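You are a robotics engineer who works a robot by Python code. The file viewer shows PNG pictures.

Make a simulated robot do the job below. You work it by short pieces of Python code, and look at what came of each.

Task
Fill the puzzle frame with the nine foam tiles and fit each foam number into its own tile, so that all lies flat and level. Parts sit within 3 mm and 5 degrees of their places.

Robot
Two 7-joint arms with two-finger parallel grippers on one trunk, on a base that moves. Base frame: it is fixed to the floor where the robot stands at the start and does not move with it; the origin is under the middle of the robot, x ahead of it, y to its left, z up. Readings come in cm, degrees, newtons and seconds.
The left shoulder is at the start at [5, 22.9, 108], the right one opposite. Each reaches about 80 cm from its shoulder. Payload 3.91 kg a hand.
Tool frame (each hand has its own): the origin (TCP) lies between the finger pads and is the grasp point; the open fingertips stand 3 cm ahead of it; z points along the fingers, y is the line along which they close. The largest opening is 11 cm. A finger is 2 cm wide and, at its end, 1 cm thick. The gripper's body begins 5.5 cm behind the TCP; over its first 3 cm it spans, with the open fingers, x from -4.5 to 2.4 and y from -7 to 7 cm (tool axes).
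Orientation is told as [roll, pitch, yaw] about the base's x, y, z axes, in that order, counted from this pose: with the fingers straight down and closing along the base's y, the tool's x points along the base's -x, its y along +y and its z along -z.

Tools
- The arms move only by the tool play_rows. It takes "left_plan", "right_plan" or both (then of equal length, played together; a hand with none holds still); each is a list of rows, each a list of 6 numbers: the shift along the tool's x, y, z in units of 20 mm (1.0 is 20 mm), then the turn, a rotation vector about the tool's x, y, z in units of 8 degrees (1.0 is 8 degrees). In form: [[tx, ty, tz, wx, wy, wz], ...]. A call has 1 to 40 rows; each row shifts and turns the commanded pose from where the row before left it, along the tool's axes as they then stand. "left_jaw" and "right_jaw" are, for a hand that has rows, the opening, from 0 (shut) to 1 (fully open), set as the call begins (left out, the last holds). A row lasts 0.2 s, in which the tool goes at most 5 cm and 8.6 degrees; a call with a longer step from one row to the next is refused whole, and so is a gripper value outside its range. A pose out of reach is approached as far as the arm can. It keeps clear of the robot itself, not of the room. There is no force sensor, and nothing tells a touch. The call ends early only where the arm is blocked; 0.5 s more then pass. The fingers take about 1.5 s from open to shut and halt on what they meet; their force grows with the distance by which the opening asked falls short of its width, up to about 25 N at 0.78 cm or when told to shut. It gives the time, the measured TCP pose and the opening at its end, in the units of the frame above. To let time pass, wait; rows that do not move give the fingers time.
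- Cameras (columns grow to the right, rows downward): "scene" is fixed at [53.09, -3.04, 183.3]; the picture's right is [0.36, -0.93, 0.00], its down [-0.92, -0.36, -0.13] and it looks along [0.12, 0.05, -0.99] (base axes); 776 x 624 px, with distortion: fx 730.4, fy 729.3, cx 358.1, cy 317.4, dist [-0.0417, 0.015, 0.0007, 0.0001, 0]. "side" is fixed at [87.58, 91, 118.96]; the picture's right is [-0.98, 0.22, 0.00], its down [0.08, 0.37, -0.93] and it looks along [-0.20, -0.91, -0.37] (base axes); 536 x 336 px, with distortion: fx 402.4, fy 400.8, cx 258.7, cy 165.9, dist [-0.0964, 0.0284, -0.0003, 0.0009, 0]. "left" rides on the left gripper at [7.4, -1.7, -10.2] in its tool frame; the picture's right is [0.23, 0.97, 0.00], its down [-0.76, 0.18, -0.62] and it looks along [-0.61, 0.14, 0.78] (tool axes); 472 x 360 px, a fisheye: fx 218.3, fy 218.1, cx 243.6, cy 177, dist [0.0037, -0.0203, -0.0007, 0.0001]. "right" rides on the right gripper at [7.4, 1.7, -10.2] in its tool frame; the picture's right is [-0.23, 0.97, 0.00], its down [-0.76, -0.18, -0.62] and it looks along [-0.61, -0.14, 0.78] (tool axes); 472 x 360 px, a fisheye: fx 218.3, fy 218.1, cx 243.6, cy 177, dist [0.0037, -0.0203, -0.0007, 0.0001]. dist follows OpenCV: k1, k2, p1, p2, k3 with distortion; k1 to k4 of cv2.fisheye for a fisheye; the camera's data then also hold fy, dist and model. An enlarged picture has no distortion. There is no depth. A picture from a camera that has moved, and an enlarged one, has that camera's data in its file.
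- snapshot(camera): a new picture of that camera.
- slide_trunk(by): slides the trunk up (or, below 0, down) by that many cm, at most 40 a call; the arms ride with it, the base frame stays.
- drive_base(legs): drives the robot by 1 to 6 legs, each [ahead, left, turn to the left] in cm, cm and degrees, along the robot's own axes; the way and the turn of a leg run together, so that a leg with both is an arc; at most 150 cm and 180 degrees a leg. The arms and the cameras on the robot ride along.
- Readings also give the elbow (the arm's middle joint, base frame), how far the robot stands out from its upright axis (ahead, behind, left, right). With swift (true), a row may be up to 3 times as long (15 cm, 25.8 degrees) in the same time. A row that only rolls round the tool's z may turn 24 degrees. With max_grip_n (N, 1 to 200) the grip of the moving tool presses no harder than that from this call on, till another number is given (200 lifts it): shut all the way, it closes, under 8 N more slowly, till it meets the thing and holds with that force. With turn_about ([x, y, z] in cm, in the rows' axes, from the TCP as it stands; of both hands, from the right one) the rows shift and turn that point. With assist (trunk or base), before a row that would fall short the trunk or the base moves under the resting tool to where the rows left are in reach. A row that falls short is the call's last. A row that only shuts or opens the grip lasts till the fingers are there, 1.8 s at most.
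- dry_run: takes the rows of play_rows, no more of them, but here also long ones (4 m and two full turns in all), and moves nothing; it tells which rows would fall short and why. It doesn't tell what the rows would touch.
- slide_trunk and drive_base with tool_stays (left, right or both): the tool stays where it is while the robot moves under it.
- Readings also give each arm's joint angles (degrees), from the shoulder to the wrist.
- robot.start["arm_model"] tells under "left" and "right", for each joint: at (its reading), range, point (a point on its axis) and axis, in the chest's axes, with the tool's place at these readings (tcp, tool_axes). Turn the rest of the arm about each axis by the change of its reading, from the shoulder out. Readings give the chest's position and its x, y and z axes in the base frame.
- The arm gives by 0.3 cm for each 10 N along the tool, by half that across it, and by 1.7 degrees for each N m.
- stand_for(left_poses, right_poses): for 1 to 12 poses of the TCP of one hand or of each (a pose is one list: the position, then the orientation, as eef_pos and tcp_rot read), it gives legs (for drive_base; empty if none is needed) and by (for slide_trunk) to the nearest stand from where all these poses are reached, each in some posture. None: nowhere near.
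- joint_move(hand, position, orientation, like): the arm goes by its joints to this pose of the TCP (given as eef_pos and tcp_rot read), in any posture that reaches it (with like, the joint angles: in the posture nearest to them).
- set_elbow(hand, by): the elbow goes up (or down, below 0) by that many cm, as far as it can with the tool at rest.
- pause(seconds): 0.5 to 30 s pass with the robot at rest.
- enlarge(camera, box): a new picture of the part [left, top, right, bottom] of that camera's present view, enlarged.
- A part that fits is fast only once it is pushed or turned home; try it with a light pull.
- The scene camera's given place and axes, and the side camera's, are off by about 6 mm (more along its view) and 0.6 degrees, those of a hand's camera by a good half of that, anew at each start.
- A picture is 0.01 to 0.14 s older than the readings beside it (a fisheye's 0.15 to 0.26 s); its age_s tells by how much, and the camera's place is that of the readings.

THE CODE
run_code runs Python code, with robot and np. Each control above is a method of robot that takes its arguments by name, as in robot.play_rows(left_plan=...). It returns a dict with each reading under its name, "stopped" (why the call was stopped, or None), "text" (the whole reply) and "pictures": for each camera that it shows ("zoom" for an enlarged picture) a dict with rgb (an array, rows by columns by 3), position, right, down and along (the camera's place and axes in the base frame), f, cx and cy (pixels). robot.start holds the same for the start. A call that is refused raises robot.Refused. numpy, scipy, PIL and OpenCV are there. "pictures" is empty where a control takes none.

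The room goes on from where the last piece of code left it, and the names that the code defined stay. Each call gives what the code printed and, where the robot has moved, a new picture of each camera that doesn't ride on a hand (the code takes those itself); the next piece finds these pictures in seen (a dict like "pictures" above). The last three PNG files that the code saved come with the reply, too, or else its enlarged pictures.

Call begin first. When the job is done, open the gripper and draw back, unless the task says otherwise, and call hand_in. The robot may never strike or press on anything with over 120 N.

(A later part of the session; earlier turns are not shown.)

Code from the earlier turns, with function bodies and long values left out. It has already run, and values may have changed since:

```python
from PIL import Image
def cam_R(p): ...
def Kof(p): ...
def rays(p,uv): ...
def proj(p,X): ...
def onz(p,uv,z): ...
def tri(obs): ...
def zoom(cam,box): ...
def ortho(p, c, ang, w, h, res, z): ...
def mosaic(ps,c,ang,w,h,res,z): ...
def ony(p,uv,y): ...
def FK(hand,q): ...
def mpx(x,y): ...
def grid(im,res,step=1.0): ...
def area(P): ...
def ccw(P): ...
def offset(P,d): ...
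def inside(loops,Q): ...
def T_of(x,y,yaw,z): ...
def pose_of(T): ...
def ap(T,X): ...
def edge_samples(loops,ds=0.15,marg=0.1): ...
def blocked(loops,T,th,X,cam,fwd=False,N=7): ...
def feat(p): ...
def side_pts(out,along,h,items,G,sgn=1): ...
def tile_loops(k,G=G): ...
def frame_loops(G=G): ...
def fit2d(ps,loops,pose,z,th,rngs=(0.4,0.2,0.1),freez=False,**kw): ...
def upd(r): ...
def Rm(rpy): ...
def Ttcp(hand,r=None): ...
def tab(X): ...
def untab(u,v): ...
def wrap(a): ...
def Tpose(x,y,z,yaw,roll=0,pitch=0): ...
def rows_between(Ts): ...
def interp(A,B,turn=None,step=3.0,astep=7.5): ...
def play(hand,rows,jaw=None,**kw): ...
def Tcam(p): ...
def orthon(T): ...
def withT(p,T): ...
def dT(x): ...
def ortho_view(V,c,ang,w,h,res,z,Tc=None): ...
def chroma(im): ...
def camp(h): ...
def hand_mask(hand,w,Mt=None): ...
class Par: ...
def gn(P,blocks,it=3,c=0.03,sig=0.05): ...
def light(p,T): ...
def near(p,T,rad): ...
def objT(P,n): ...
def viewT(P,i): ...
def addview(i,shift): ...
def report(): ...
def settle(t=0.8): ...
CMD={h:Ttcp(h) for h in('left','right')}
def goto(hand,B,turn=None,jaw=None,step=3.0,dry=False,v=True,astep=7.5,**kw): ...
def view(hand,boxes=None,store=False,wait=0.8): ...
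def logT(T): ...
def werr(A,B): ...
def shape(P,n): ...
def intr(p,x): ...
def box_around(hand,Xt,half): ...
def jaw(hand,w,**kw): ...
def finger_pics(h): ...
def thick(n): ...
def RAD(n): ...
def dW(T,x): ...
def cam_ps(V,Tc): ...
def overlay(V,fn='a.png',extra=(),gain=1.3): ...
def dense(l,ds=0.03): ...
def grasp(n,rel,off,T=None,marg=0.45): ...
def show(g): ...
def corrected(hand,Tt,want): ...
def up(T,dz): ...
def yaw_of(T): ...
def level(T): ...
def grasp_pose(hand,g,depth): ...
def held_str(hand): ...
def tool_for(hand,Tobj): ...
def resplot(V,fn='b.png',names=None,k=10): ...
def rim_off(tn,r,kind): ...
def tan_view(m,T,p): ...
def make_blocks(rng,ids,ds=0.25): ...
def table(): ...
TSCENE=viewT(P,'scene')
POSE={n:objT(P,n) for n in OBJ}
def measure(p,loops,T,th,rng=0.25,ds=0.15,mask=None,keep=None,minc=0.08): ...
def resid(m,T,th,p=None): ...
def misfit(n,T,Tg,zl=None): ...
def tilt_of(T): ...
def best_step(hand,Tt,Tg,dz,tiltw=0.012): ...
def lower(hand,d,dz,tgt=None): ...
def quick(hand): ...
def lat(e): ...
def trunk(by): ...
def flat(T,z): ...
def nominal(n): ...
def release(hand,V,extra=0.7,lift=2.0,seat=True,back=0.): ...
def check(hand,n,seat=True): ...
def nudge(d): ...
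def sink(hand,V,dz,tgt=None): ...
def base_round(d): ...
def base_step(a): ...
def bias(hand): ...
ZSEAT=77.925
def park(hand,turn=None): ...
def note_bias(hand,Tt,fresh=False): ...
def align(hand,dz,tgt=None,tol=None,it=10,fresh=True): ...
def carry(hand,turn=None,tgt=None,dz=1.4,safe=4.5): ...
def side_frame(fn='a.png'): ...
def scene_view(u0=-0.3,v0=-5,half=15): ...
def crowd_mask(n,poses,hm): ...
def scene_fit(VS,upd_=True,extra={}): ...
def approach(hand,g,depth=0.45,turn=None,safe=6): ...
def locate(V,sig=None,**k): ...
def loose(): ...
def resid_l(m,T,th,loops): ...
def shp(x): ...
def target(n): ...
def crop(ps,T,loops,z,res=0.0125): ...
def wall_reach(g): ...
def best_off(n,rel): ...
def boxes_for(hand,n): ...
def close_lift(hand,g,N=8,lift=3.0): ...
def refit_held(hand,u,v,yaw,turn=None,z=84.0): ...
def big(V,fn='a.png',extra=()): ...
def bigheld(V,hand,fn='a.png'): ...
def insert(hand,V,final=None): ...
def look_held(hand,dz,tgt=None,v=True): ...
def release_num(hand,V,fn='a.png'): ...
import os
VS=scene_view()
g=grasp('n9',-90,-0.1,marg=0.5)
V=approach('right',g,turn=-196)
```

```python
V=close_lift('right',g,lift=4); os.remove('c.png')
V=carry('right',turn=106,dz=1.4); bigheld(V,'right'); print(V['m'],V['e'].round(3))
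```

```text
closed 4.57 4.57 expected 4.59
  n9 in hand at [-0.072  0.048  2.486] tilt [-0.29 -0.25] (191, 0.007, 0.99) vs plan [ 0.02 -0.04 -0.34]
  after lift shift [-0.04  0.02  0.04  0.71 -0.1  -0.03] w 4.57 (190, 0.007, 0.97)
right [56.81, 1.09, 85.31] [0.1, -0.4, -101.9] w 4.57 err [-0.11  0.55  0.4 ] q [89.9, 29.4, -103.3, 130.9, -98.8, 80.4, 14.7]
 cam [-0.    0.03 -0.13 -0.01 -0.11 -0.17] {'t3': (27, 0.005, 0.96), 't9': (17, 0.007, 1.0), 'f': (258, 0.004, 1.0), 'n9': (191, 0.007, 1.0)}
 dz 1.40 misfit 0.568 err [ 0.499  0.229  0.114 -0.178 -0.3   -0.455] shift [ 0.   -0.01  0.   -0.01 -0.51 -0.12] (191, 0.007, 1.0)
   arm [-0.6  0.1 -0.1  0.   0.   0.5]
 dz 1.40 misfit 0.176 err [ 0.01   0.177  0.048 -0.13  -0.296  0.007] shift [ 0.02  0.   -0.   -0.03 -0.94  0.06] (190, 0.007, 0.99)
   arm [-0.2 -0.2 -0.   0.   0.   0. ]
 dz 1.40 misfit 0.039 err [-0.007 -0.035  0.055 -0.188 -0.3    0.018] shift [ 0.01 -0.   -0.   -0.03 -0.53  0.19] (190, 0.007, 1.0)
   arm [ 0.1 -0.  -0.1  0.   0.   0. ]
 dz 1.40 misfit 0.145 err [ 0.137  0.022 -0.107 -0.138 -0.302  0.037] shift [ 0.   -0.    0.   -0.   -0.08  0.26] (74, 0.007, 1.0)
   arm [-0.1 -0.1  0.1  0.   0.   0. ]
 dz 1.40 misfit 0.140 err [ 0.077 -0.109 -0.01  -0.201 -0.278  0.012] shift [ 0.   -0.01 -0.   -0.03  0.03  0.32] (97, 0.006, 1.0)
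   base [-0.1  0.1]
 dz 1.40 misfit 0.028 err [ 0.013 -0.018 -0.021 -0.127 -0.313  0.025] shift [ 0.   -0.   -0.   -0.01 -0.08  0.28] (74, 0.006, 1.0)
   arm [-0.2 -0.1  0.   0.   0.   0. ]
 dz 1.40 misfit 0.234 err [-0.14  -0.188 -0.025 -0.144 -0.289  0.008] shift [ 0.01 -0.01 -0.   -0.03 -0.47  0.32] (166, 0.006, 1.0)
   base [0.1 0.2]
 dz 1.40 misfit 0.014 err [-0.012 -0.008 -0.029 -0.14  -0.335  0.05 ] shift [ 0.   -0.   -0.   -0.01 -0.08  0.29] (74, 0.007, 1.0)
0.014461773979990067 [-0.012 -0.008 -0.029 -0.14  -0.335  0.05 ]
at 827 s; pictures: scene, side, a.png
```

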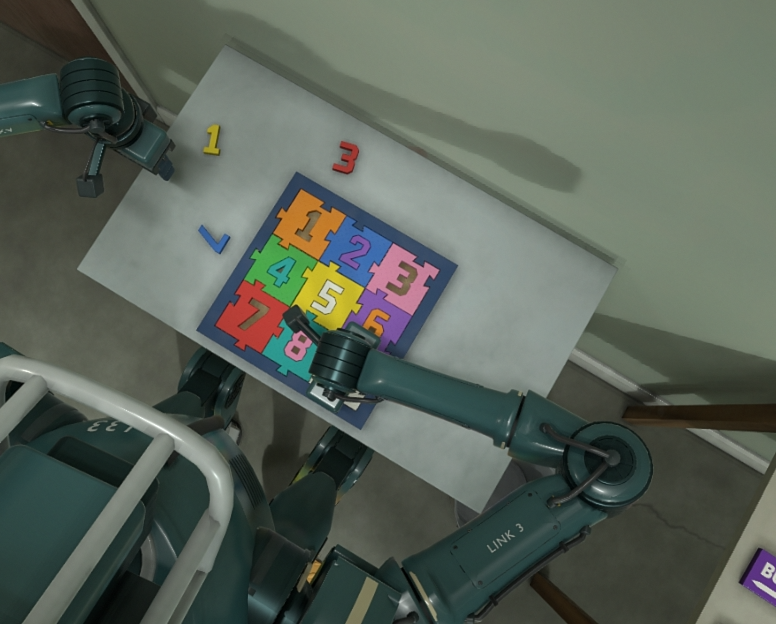

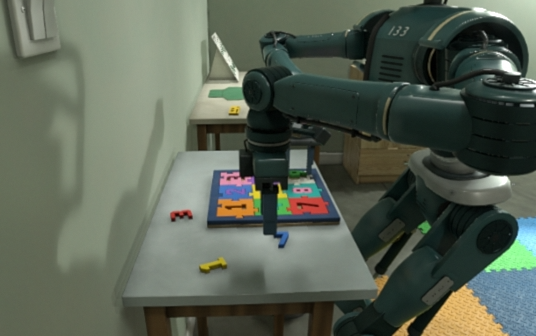

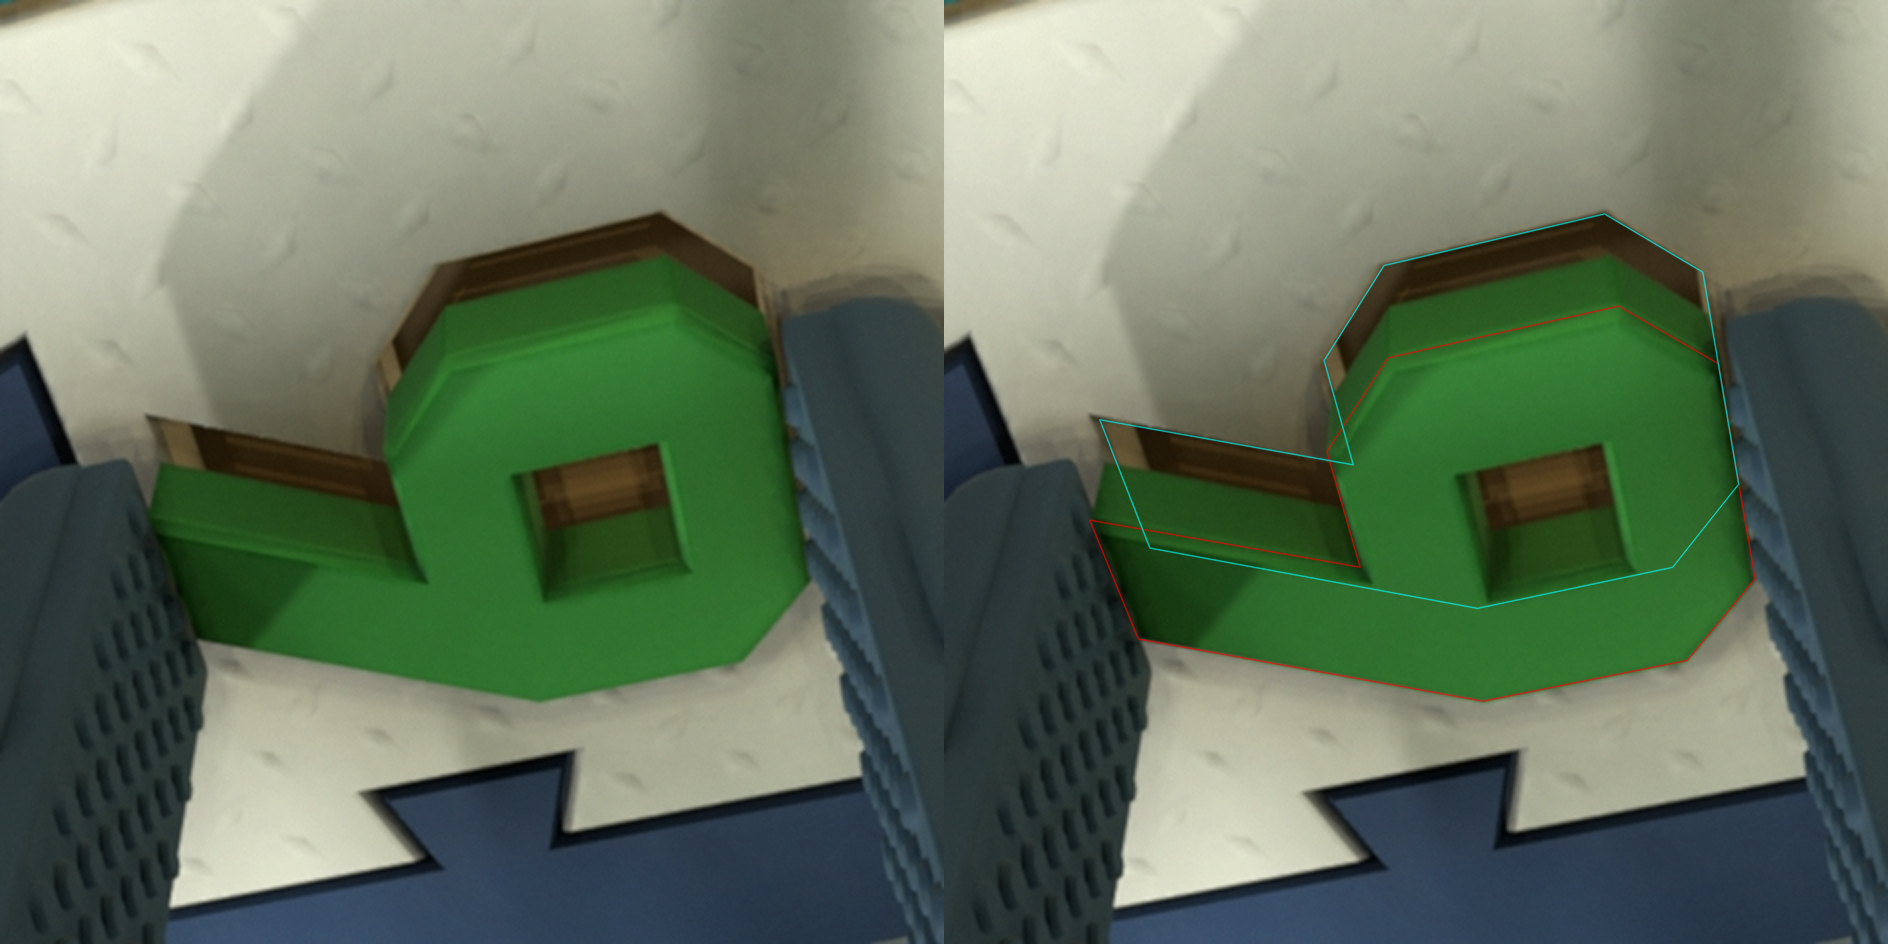

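```python
V=insert('right',V); print(V['ok'])
if V['ok']: V=release_num('right',V,'a.png')
else: bigheld(V,'right','b.png')
```

```text
dz 0.80 misfit 0.011 err [-0.006 -0.007  0.02  -0.132 -0.298  0.024] shift [-0.   -0.    0.   -0.   -0.04  0.17] (74, 0.006, 1.0)
 dz 0.55 misfit 0.028 err [-0.017 -0.018 -0.005 -0.21  -0.327  0.066] shift [-0.    0.    0.    0.   -0.01  0.15] (74, 0.006, 1.0)
True
at 832 s; pictures: scene, side, a.png
```

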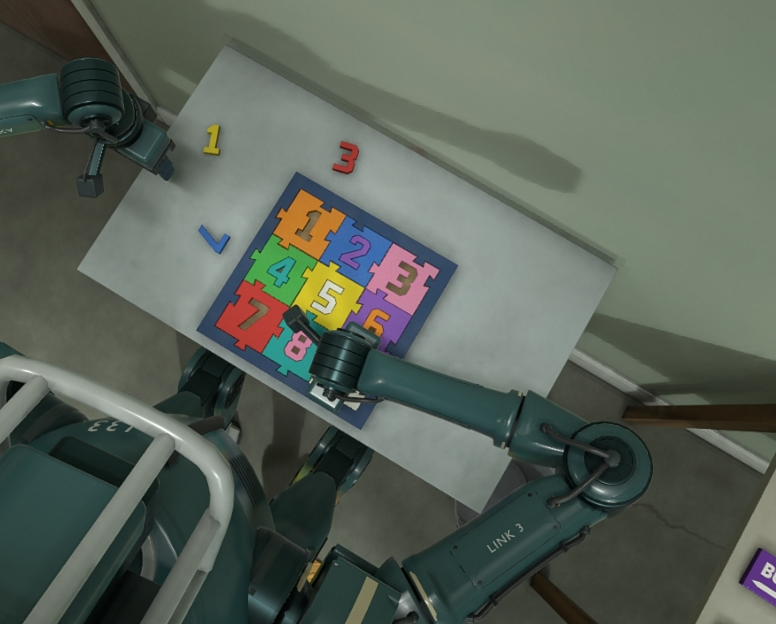

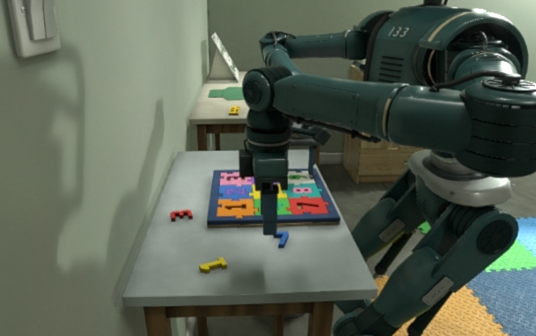

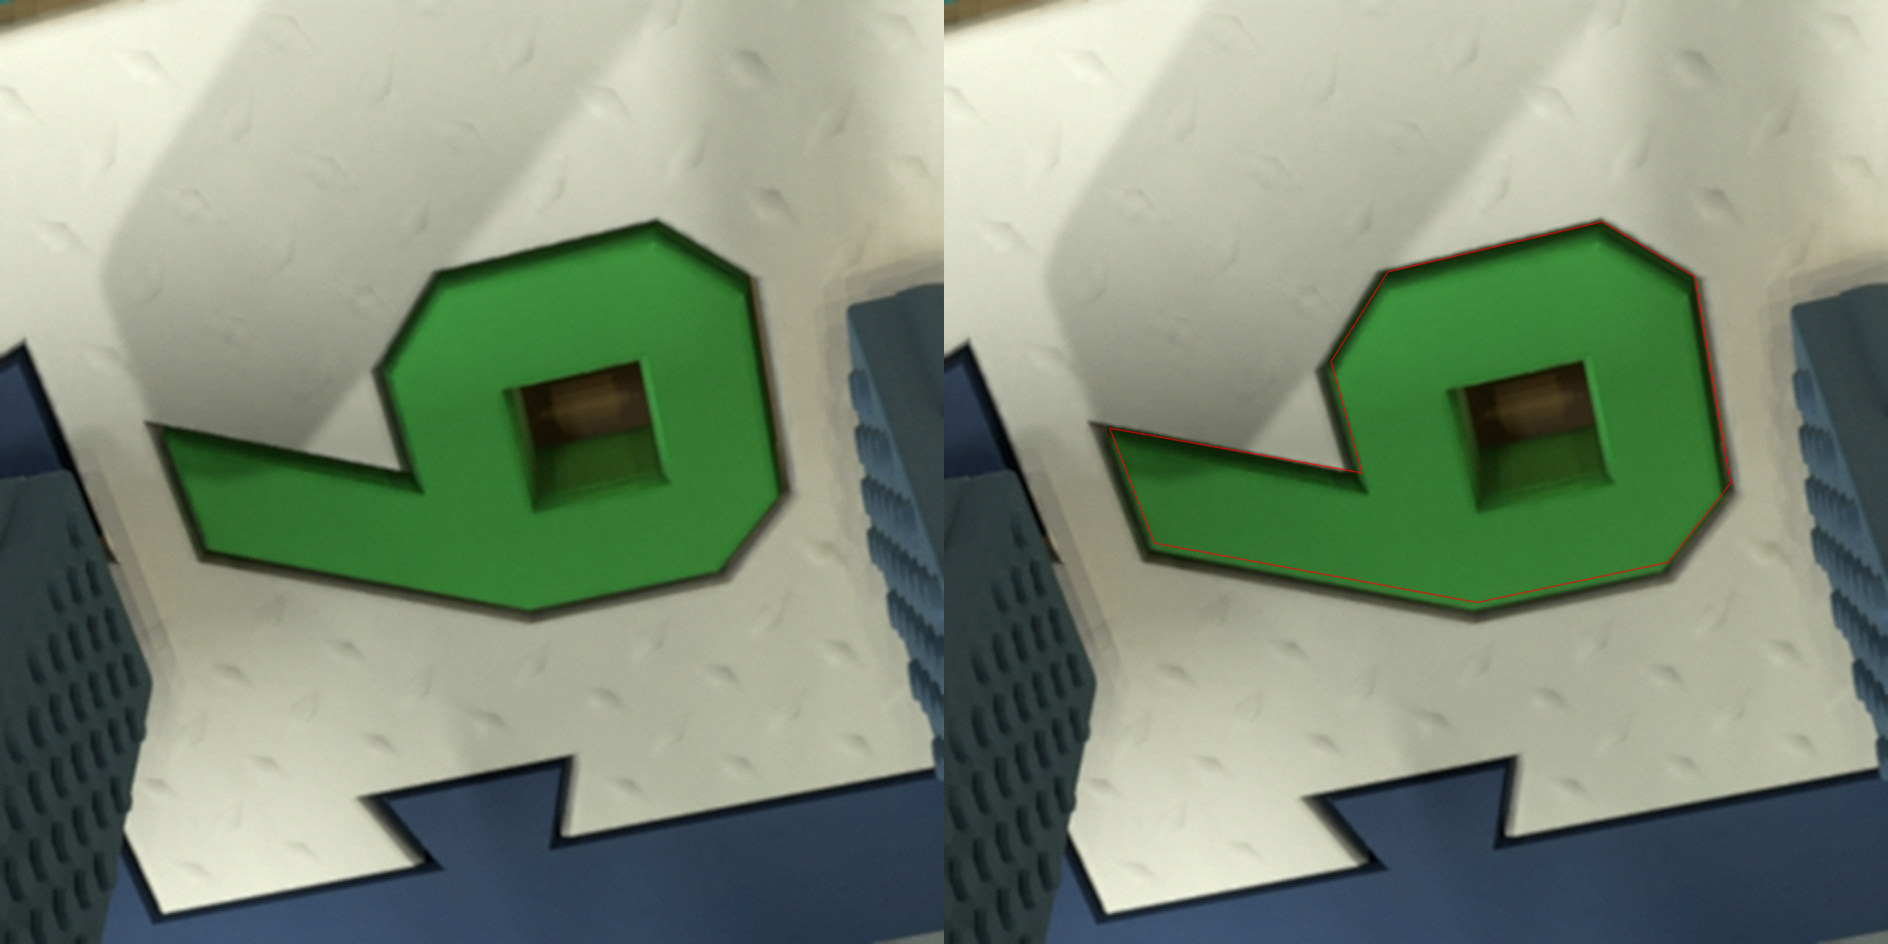

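```python
goto('right',up(CMD['right'],6),v=False); park('right',turn=90)
for off in (-0.2,0,0.2,0.4): show(grasp('n3',90,off,marg=0.5))
g=grasp('n3',90,0,marg=0.5); print(wall_reach(g))
T=Tpose(*untab(-9,7),87,g['yaw'])
print(goto('left',T,104,dry=True))
goto('left',T,104)
print(goto('left',up(grasp_pose('left',g,0.45),6),dry=True))
print(goto('left',grasp_pose('left',g,0.45),dry=True))
VS=scene_view(); scene_fit(VS,upd_=False)
```

```text
right [63.22, -22.6, 89.46] [0.0, 0.1, -10.8] w 5.47 err [-0.52  0.48  0.46] q [98.9, 69.2, -103.9, 118.4, -89.8, 83.7, -129.8]
n3 rel 90 w 4.55 overlap [-0.7   0.99] safe 0.0 room {} hand yaw 93.8 at [-8.644 14.436]
n3 rel 90 w 4.55 overlap [-0.9  1. ] safe 0.0 room {} hand yaw 93.8 at [-8.838 14.39 ]
n3 rel 90 w 4.55 overlap [-0.98  0.98] safe 0.0 room {} hand yaw 93.8 at [-9.033 14.343]
n3 rel 90 w 4.55 overlap [-1.    0.99] safe 0.0 room {} hand yaw 93.8 at [-9.227 14.297]
20.491542038859528
every row is in reach
left [80.13, 13.86, 87.42] [0.5, 0.1, 94.1] w 5.5 err [0.03 0.15 0.42] q [81.1, 24.8, -83.9, 86.5, -97.6, 91.9, -15.4]
every row is in reach
every row is in reach
frame seen off by [ 0.009 -0.     0.001  0.002 -0.003  0.02 ]
t2 scene [ 0.021  0.005 -0.081] kept [ 0.031  0.008 -0.061] None
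t4 scene [ 0.023  0.016 -0.011] kept [0.029 0.016 0.009] None
t1 scene [ 0.03  -0.012 -0.213] kept [ 0.03  -0.017 -0.176] (110, 0.003, 1.0)
t5 scene [-0.05   0.032 -0.256] kept [-0.041  0.032 -0.237] None
t3 scene [-0.016 -0.012 -0.058] kept [-0.015 -0.001 -0.169] (106, 0.014, 1.0)
t6 scene [-0.024  0.017  0.003] kept [-0.012  0.017  0.023] None
t7 scene [-0.002 -0.004 -0.158] kept [ 0.007 -0.004 -0.191] (83, 0.007, 1.0)
t9 scene [-0.041  0.014 -0.375] kept [-0.03   0.01  -0.355] None
t8 scene [-0.012  0.014 -0.139] kept [-0.004  0.011 -0.12 ] None
n5 scene [-0.009  0.    -0.02 ] kept [0. 0. 0.] None
n2 scene [-0.009 -0.003 -0.02 ] kept [0. 0. 0.] None
n4 scene [-0.006 -0.    -0.02 ] kept [0. 0. 0.] None
n8 scene [-0.008  0.003 -0.02 ] kept [0. 0. 0.] None
n6 scene [-0.011  0.001 -0.02 ] kept [0. 0. 0.] None
n9 scene [-0.011  0.003 -0.02 ] kept [0. 0. 0.] None
at 839 s; pictures: scene, side, 3172_zoom.png, 3173_zoom.png, 3174_zoom.png
```

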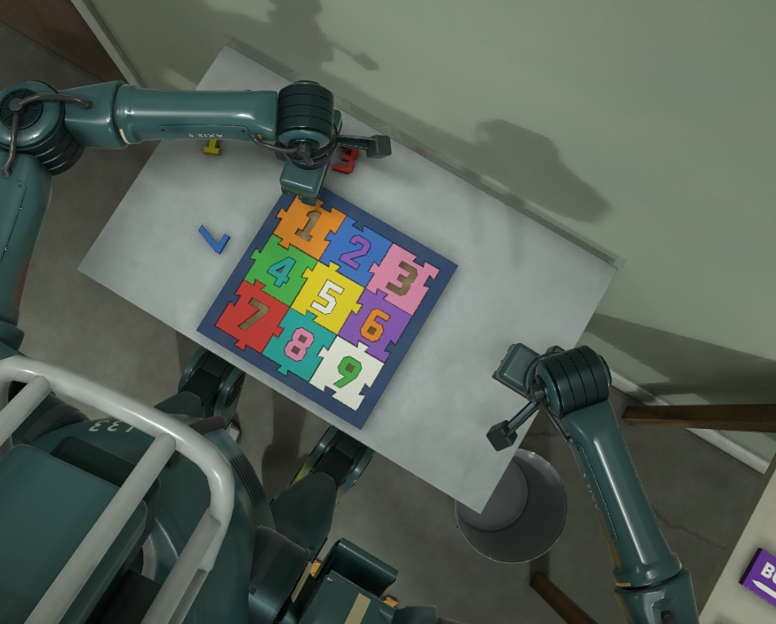

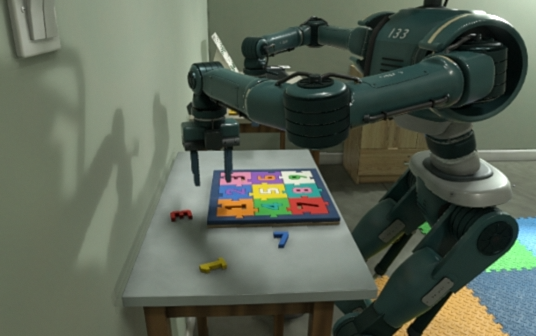

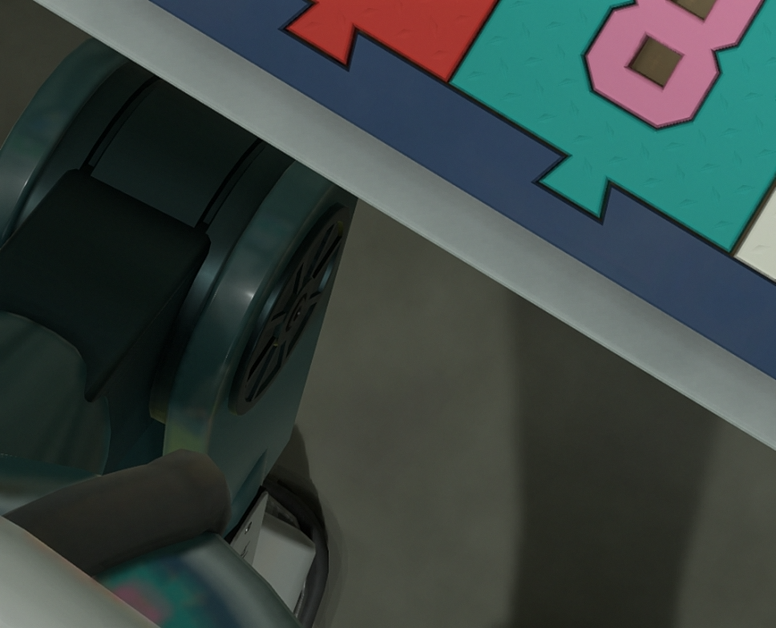

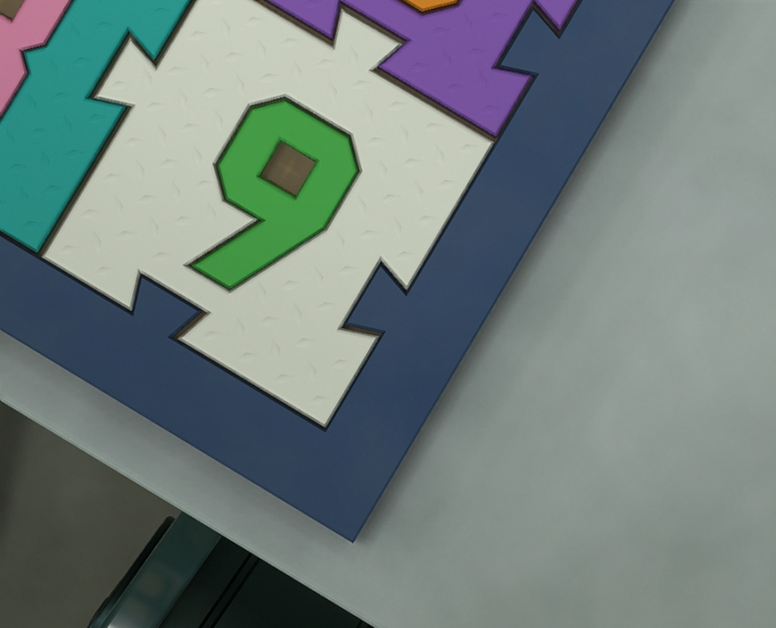

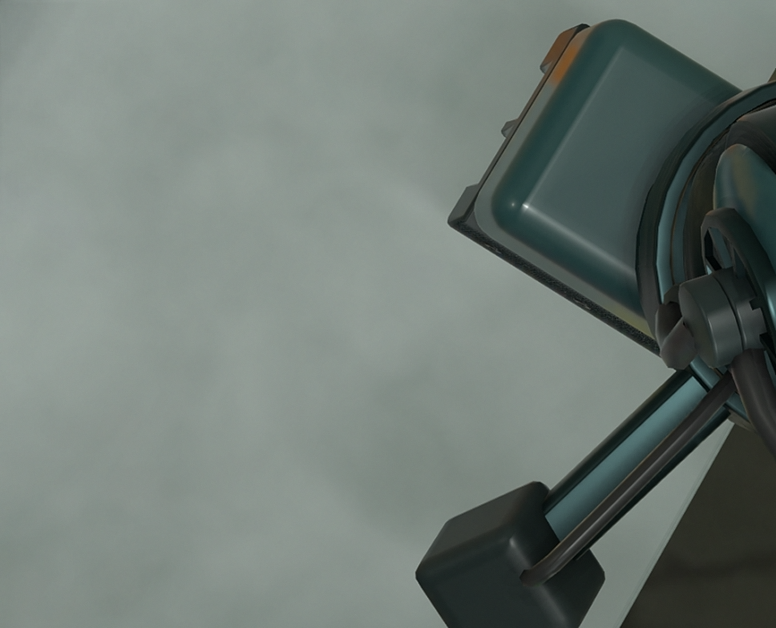

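```python
V=approach('left',g)
big(V,'a.png',[('n3',POSE['n3'],(255,0,0),-0.05)]); print(V['q'])
```

```text
left [87.44, 12.35, 85.99] [0.7, 0.1, 93.9] w 5.5 err [0.08 0.04 0.49] q [81.5, 14.8, -84.4, 61.5, -98.2, 89.4, -30.3]
 hover err [-0.01  0.05 -0.28  0.01  0.19  0.17] w 5.5 (469, 0.013, 0.89)
 hover err [ 0.04 -0.04 -0.07  0.1   0.18  0.16] w 5.5 (472, 0.013, 0.88)
 grip err [ 0.02 -0.04  0.04  0.05  0.17  0.15] (407, 0.011, 0.92)
[76.2, 13.3, -86.9, 58.5, -101.4, 83.0, -31.2]
at 846 s; pictures: scene, side, a.png
```

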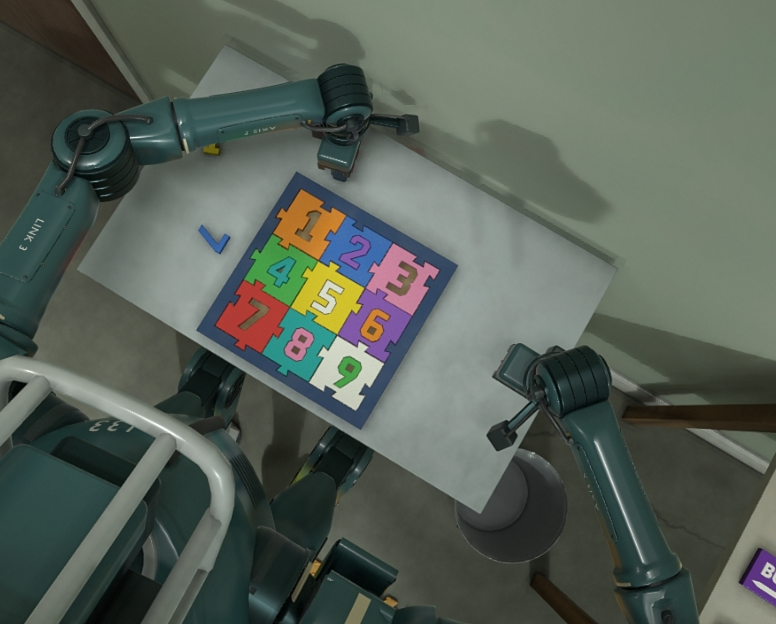

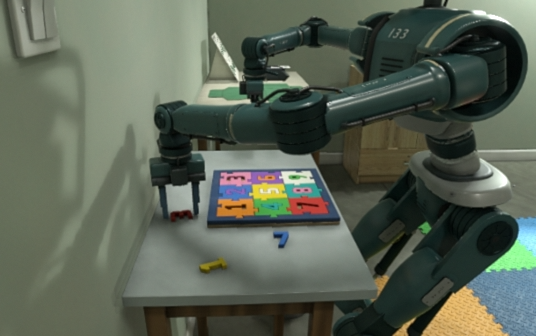

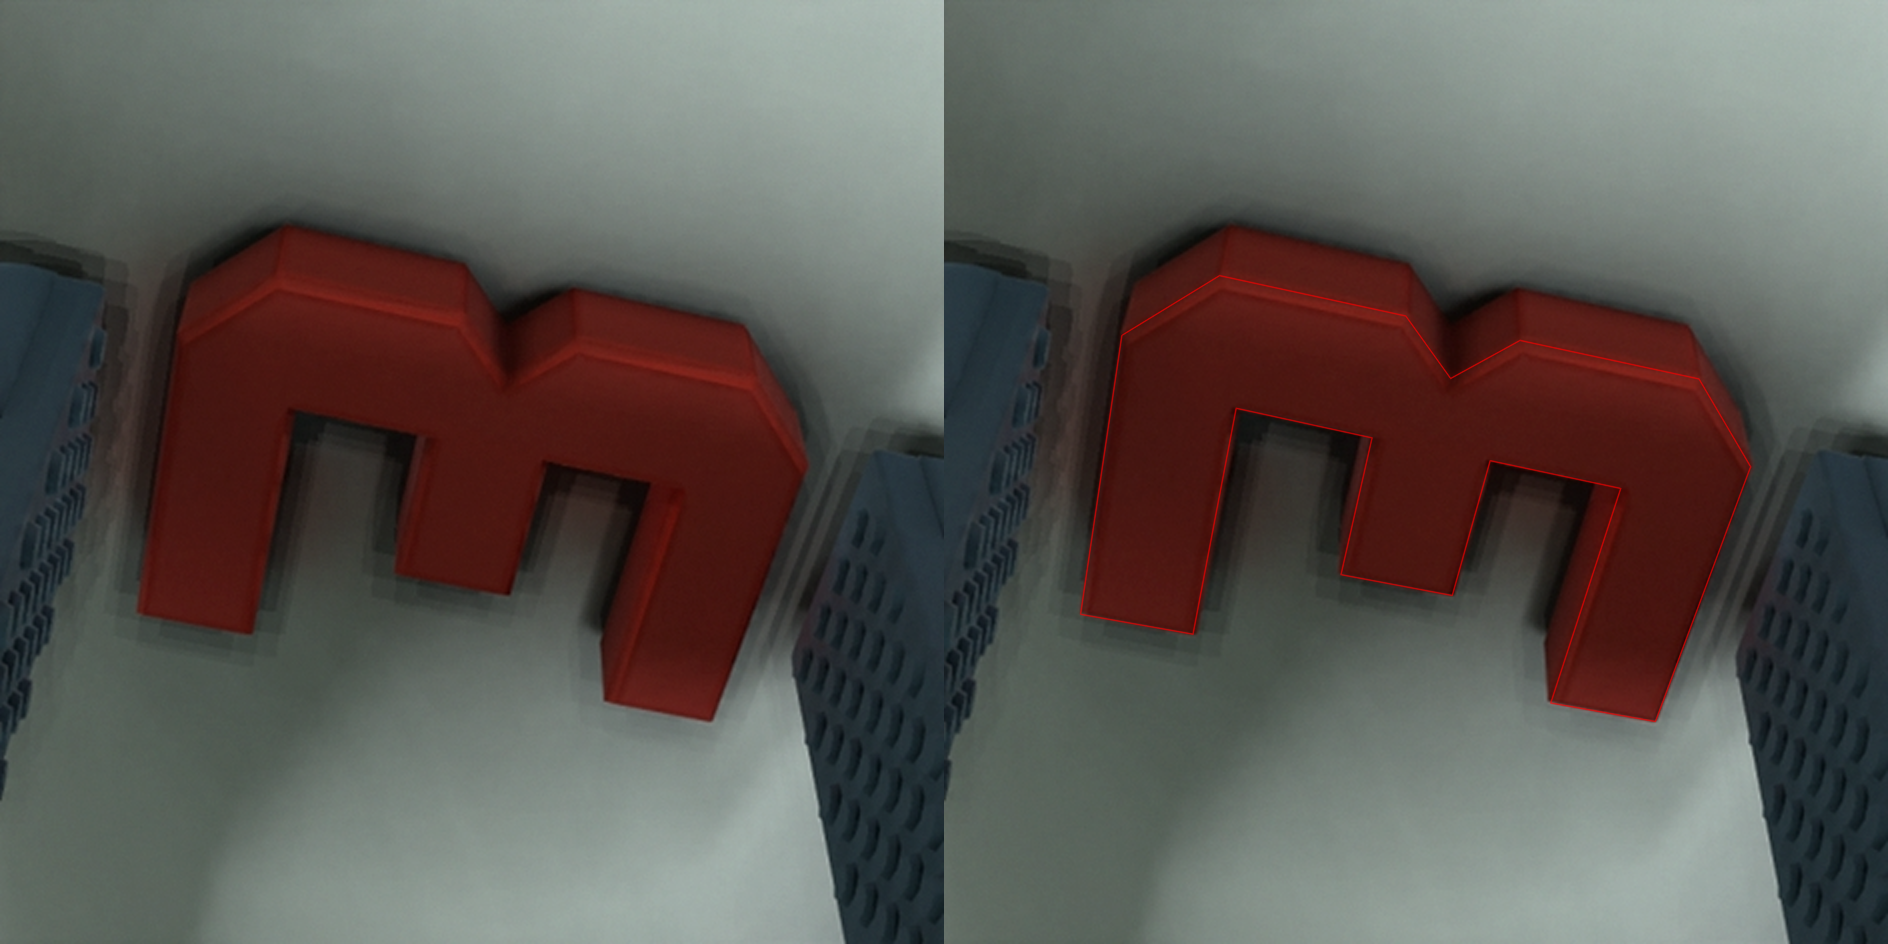

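```python
V=close_lift('left',g,lift=4); os.remove('c.png')
goto('left',Tpose(*untab(-7,8),85.0,g['yaw']-4))
V=carry('left',dz=1.4); bigheld(V,'left'); print(V['m'],V['e'].round(3))
```

```text
closed 4.6 4.6 expected 4.55
  n3 in hand at [-0.075 -0.007  2.589] tilt [0.16 0.3 ] (297, 0.014, 0.92) vs plan [0.07 0.01 0.17]
  after lift shift [ 0.01 -0.01  0.01 -0.12 -0.34  0.02] w 4.6 (297, 0.005, 1.0)
left [80.92, 11.74, 85.21] [0.4, 0.0, 90.1] w 4.6 err [0.16 0.17 0.21] q [79.9, 20.5, -85.5, 81.3, -99.0, 89.6, -20.2]
left [72.82, -2.15, 85.31] [0.3, 0.1, 80.7] w 4.6 err [0.11 0.19 0.3 ] q [80.1, -1.4, -87.3, 73.9, -100.0, 90.1, -15.0]
 cam [-0.03 -0.02 -0.09 -0.02 -0.05  0.02] {'t3': (67, 0.004, 1.0), 'f': (389, 0.003, 1.0), 'n3': (299, 0.016, 0.92)}
 dz 1.40 misfit 0.224 err [ 0.206 -0.053  0.233 -0.015 -0.053  0.356] SLIP? [ 0.01  0.01 -0.    0.15  2.26  0.09] (299, 0.016, 0.92)
   arm [-0.3  0.1 -0.2  0.   0.  -0.5]
 dz 1.40 misfit 0.120 err [-0.052 -0.104  0.029  0.027  0.054 -0.077] SLIP? [ 0.01  0.01 -0.    0.09  2.93 -0.05] (297, 0.017, 0.85)
   arm [0.1 0.3 0.  0.  0.  0. ]
 dz 1.40 misfit 0.229 err [-0.078  0.211  0.054  0.006  0.001 -0.084] SLIP? [ 0.01  0.01 -0.    0.12  2.14  0.02] (299, 0.016, 0.89)
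   base [ 0.1 -0.2]
 dz 1.40 misfit 0.023 err [-0.02  -0.004  0.073 -0.007  0.    -0.084] SLIP? [ 0.01  0.01 -0.    0.11  2.24  0.08] (299, 0.018, 0.87)
   arm [ 0.   0.  -0.1  0.   0.   0. ]
 dz 1.40 misfit 0.023 err [-0.02  -0.004  0.075 -0.007  0.003 -0.084] SLIP? [ 0.01  0.01 -0.    0.11  2.3   0.08] (299, 0.019, 0.88)
   arm [ 0.   0.  -0.1  0.   0.   0. ]
 dz 1.40 misfit 0.023 err [-0.019 -0.005 -0.042  0.04  -0.005 -0.092] shift [ 0.01  0.01 -0.01  0.02  1.87  0.04] (258, 0.019, 0.88)
0.022690238842767888 [-0.019 -0.005 -0.042  0.04  -0.005 -0.092]
at 861 s; pictures: scene, side, a.png
```

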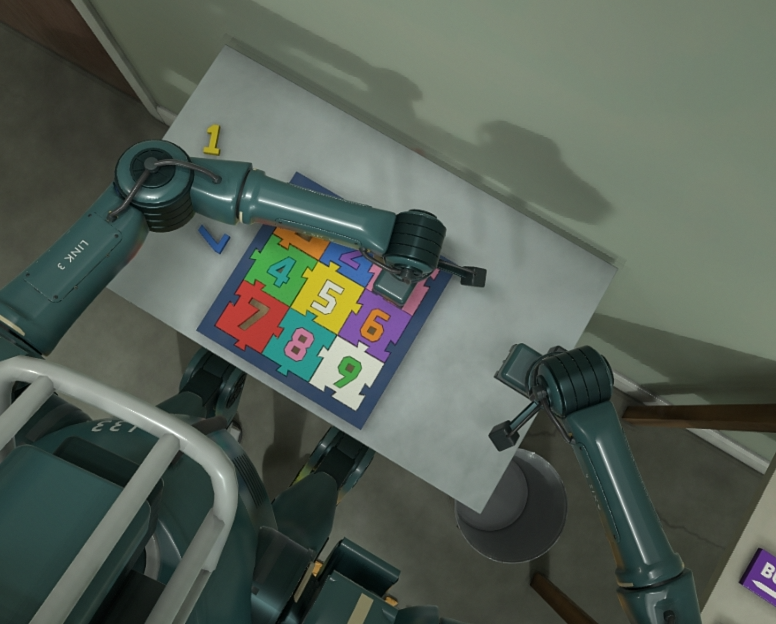

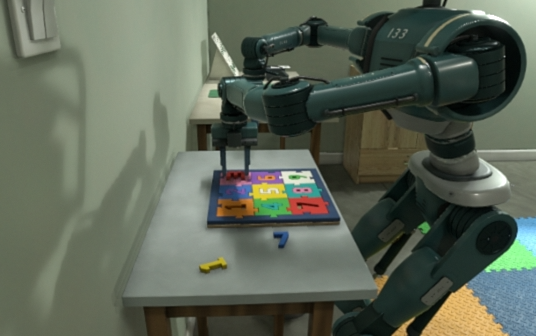

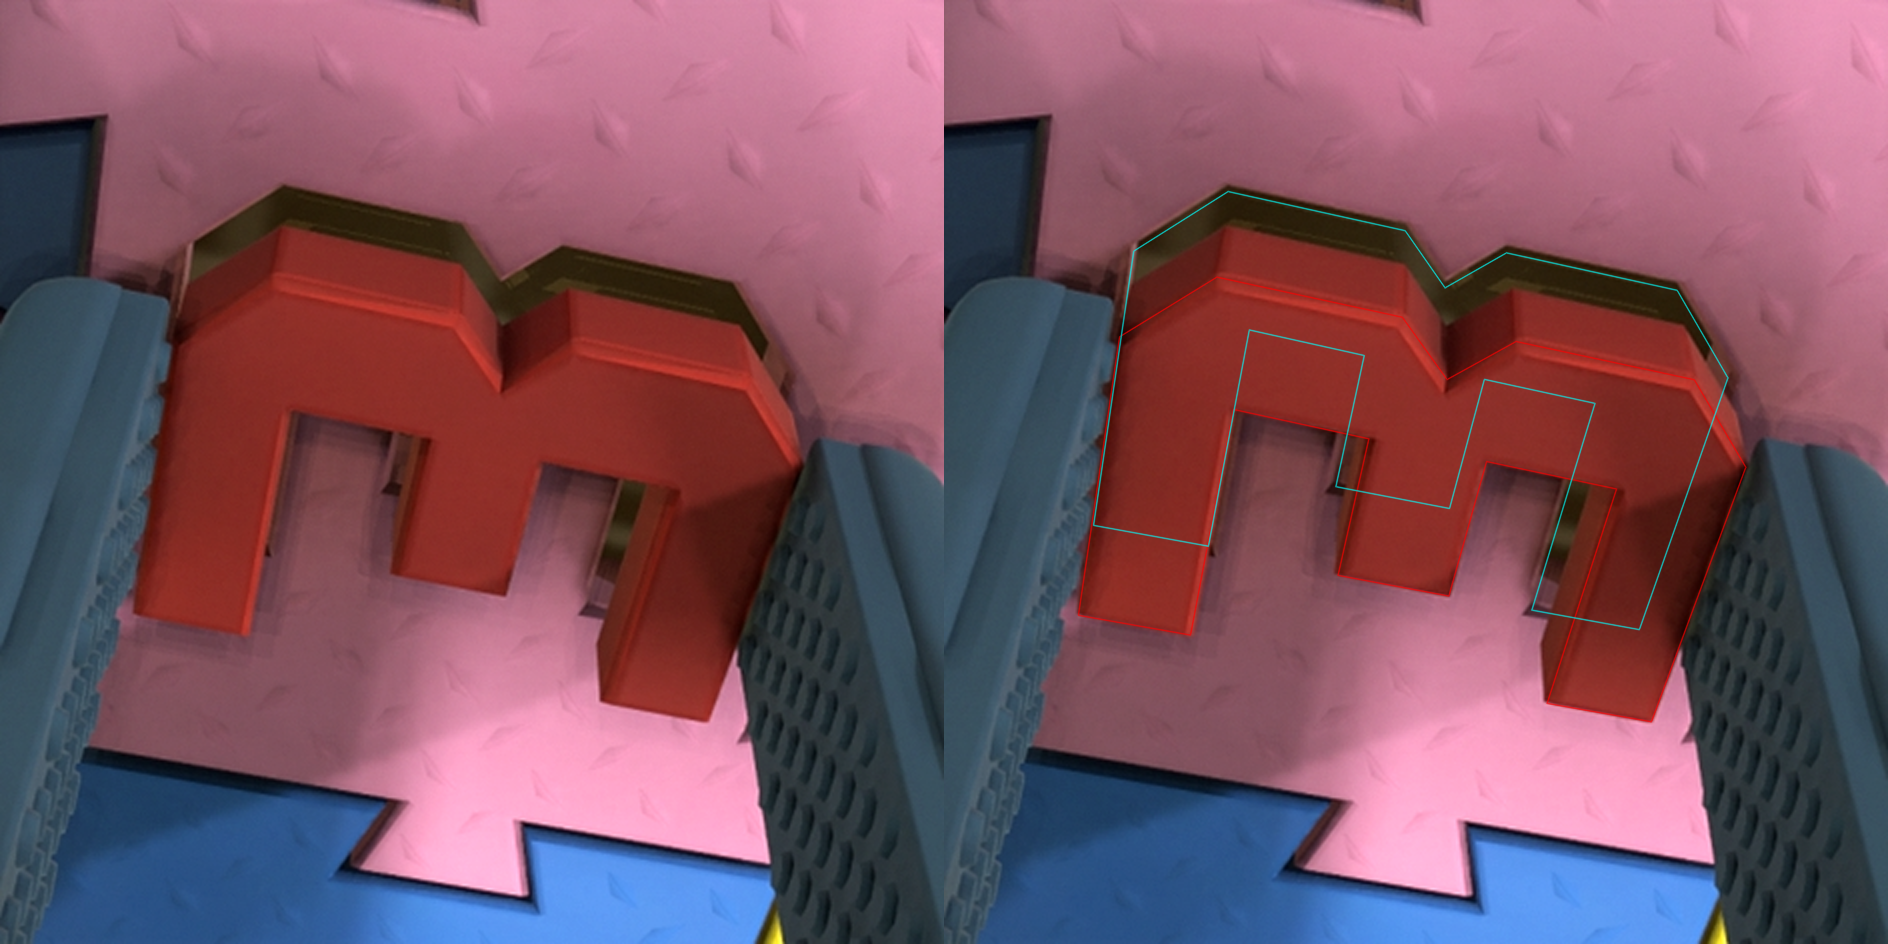

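```python
fw=-CMD['left'][:3,0].copy(); fw[2]=0
POSE['t3']=POSE['t3'].copy(); POSE['t3'][:3,3]-=0.025*fw
V=align('left',1.4); bigheld(V,'left'); print(V['m'],V['e'].round(3))
```

```text
cam [-0.12  0.1  -0.1   0.02 -0.03  0.12] {'t3': (65, 0.003, 1.0), 'f': (374, 0.003, 1.0), 'n3': (227, 0.019, 0.81)}
 dz 1.40 misfit 0.026 err [-0.008  0.02  -0.05   0.038 -0.004 -0.092] shift [-0.    0.02 -0.01 -0.01  1.67  0.31] (227, 0.019, 0.81)
   arm [0. 0. 0. 0. 0. 0.]
 dz 1.40 misfit 0.028 err [-0.007  0.022 -0.049  0.043 -0.002 -0.088] shift [-0.    0.02 -0.01 -0.01  1.63  0.24] (231, 0.018, 0.81)
   arm [-0.1 -0.2  0.   0.   0.   0. ]
 dz 1.40 misfit 0.127 err [-0.066 -0.103 -0.067 -0.083  0.012 -0.091] shift [-0.02  0.02  0.    0.03  0.68  0.01] (143, 0.007, 1.0)
   arm [ 0.  -0.1  0.1  0.   0.   0. ]
 dz 1.40 misfit 0.211 err [-0.116 -0.172  0.076  0.016 -0.002 -0.082] SLIP? [ 0.01  0.01 -0.    0.12  2.22  0.09] (299, 0.018, 0.9)
   arm [ 0.4  0.1 -0.1  0.   0.   0. ]
 dz 1.40 misfit 0.232 err [ 0.218  0.07  -0.027 -0.008  0.017 -0.083] shift [ 0.01  0.01 -0.01  0.03  1.9  -0.29] (263, 0.019, 0.84)
   base [-0.2 -0.1]
 dz 1.40 misfit 0.015 err [ 0.014  0.003 -0.04  -0.097  0.089 -0.08 ] shift [ 0.01  0.01 -0.01  0.03  1.99 -0.14] (261, 0.016, 0.89)
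0.015256840294316613 [ 0.014  0.003 -0.04  -0.097  0.089 -0.08 ]
at 869 s; pictures: scene, side, a.png
```

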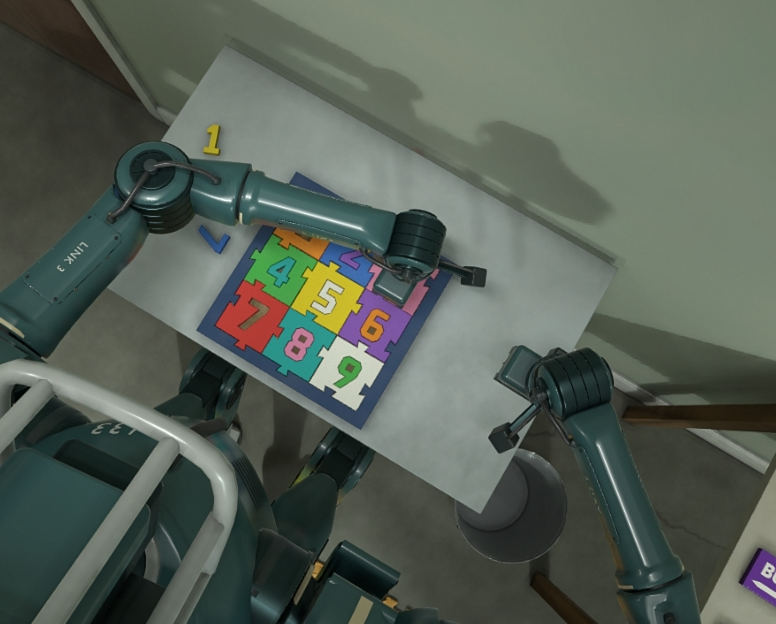

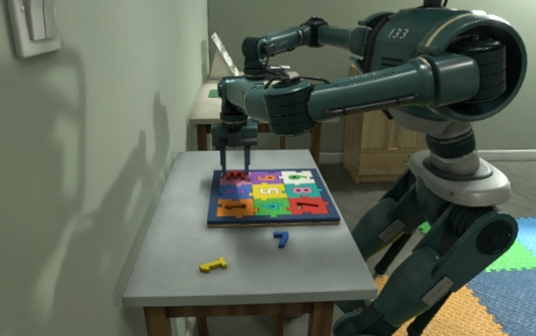

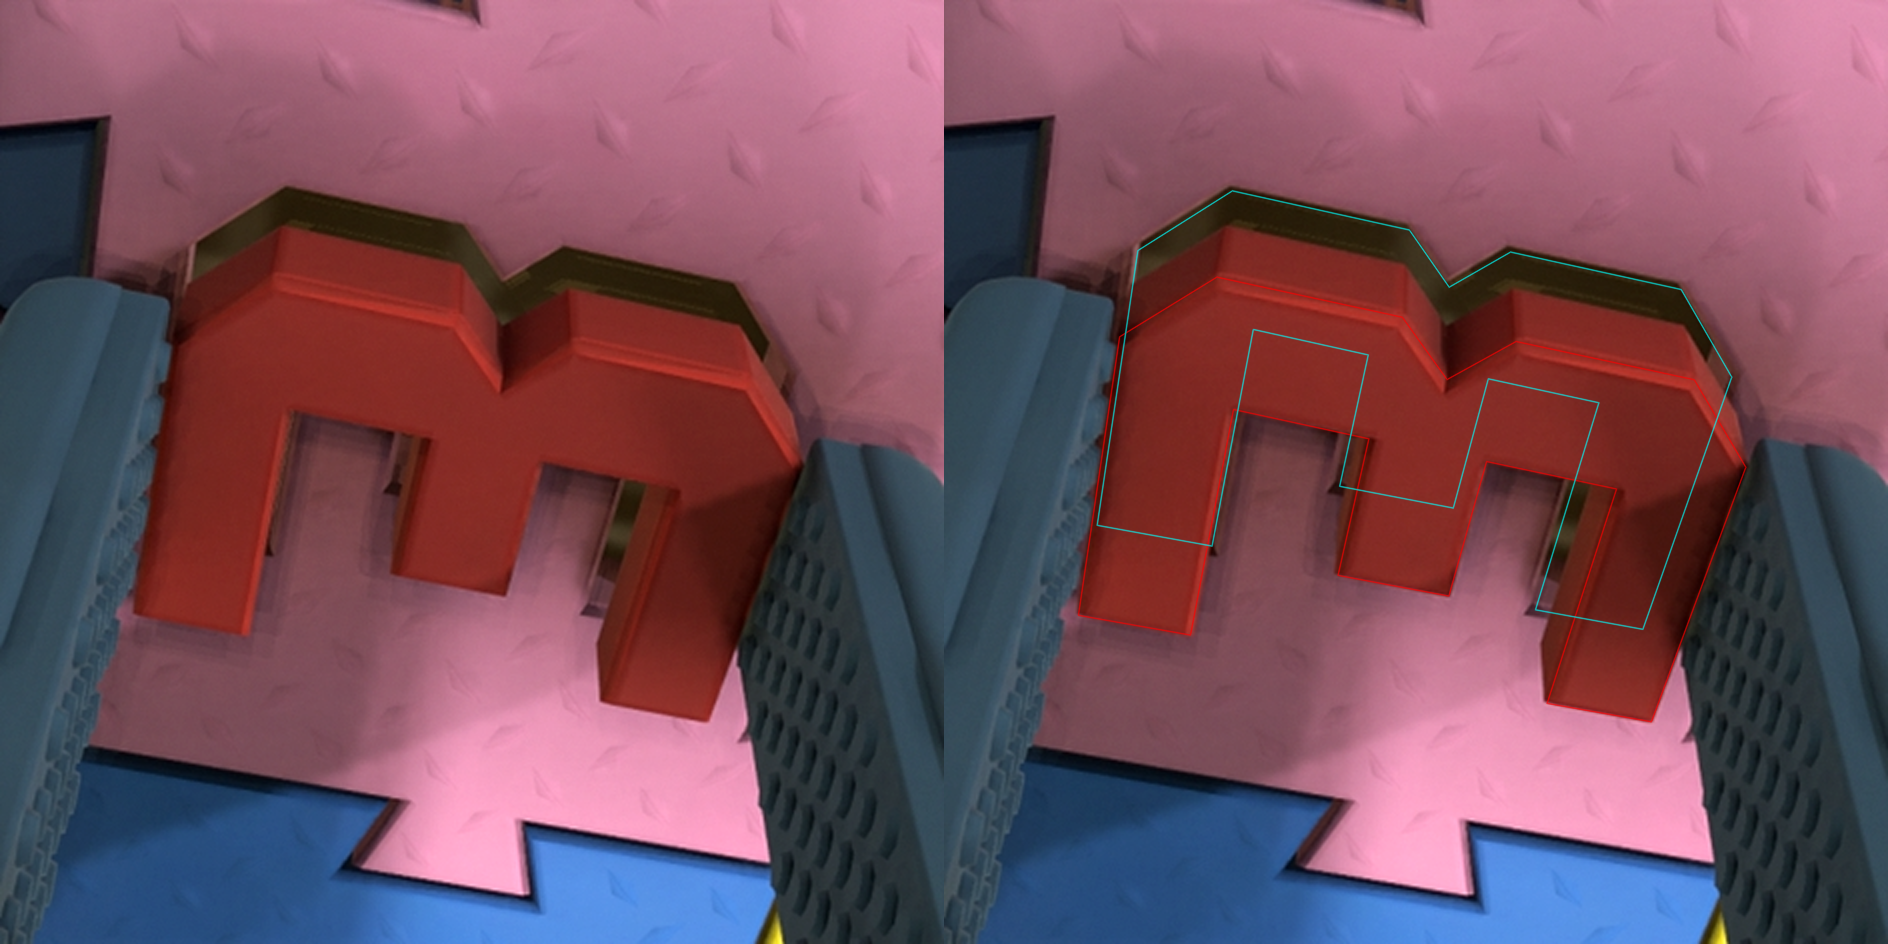

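```python
V=insert('left',V); print(V['ok']); bigheld(V,'left','b.png')
if V['ok']: V=release_num('left',V,'a.png')
```

```text
dz 0.80 misfit 0.011 err [ 0.007 -0.004  0.034 -0.044  0.037 -0.088] shift [-0.02  0.02  0.    0.02  0.83  0.05] (143, 0.005, 0.97)
 dz 0.46 misfit 0.013 err [-0.009 -0.002  0.09  -0.065 -0.008 -0.081] shift [-0.02  0.04  0.    0.02  0.5   0.06] (142, 0.005, 0.96)
True
at 875 s; pictures: scene, side, b.png, a.png
```

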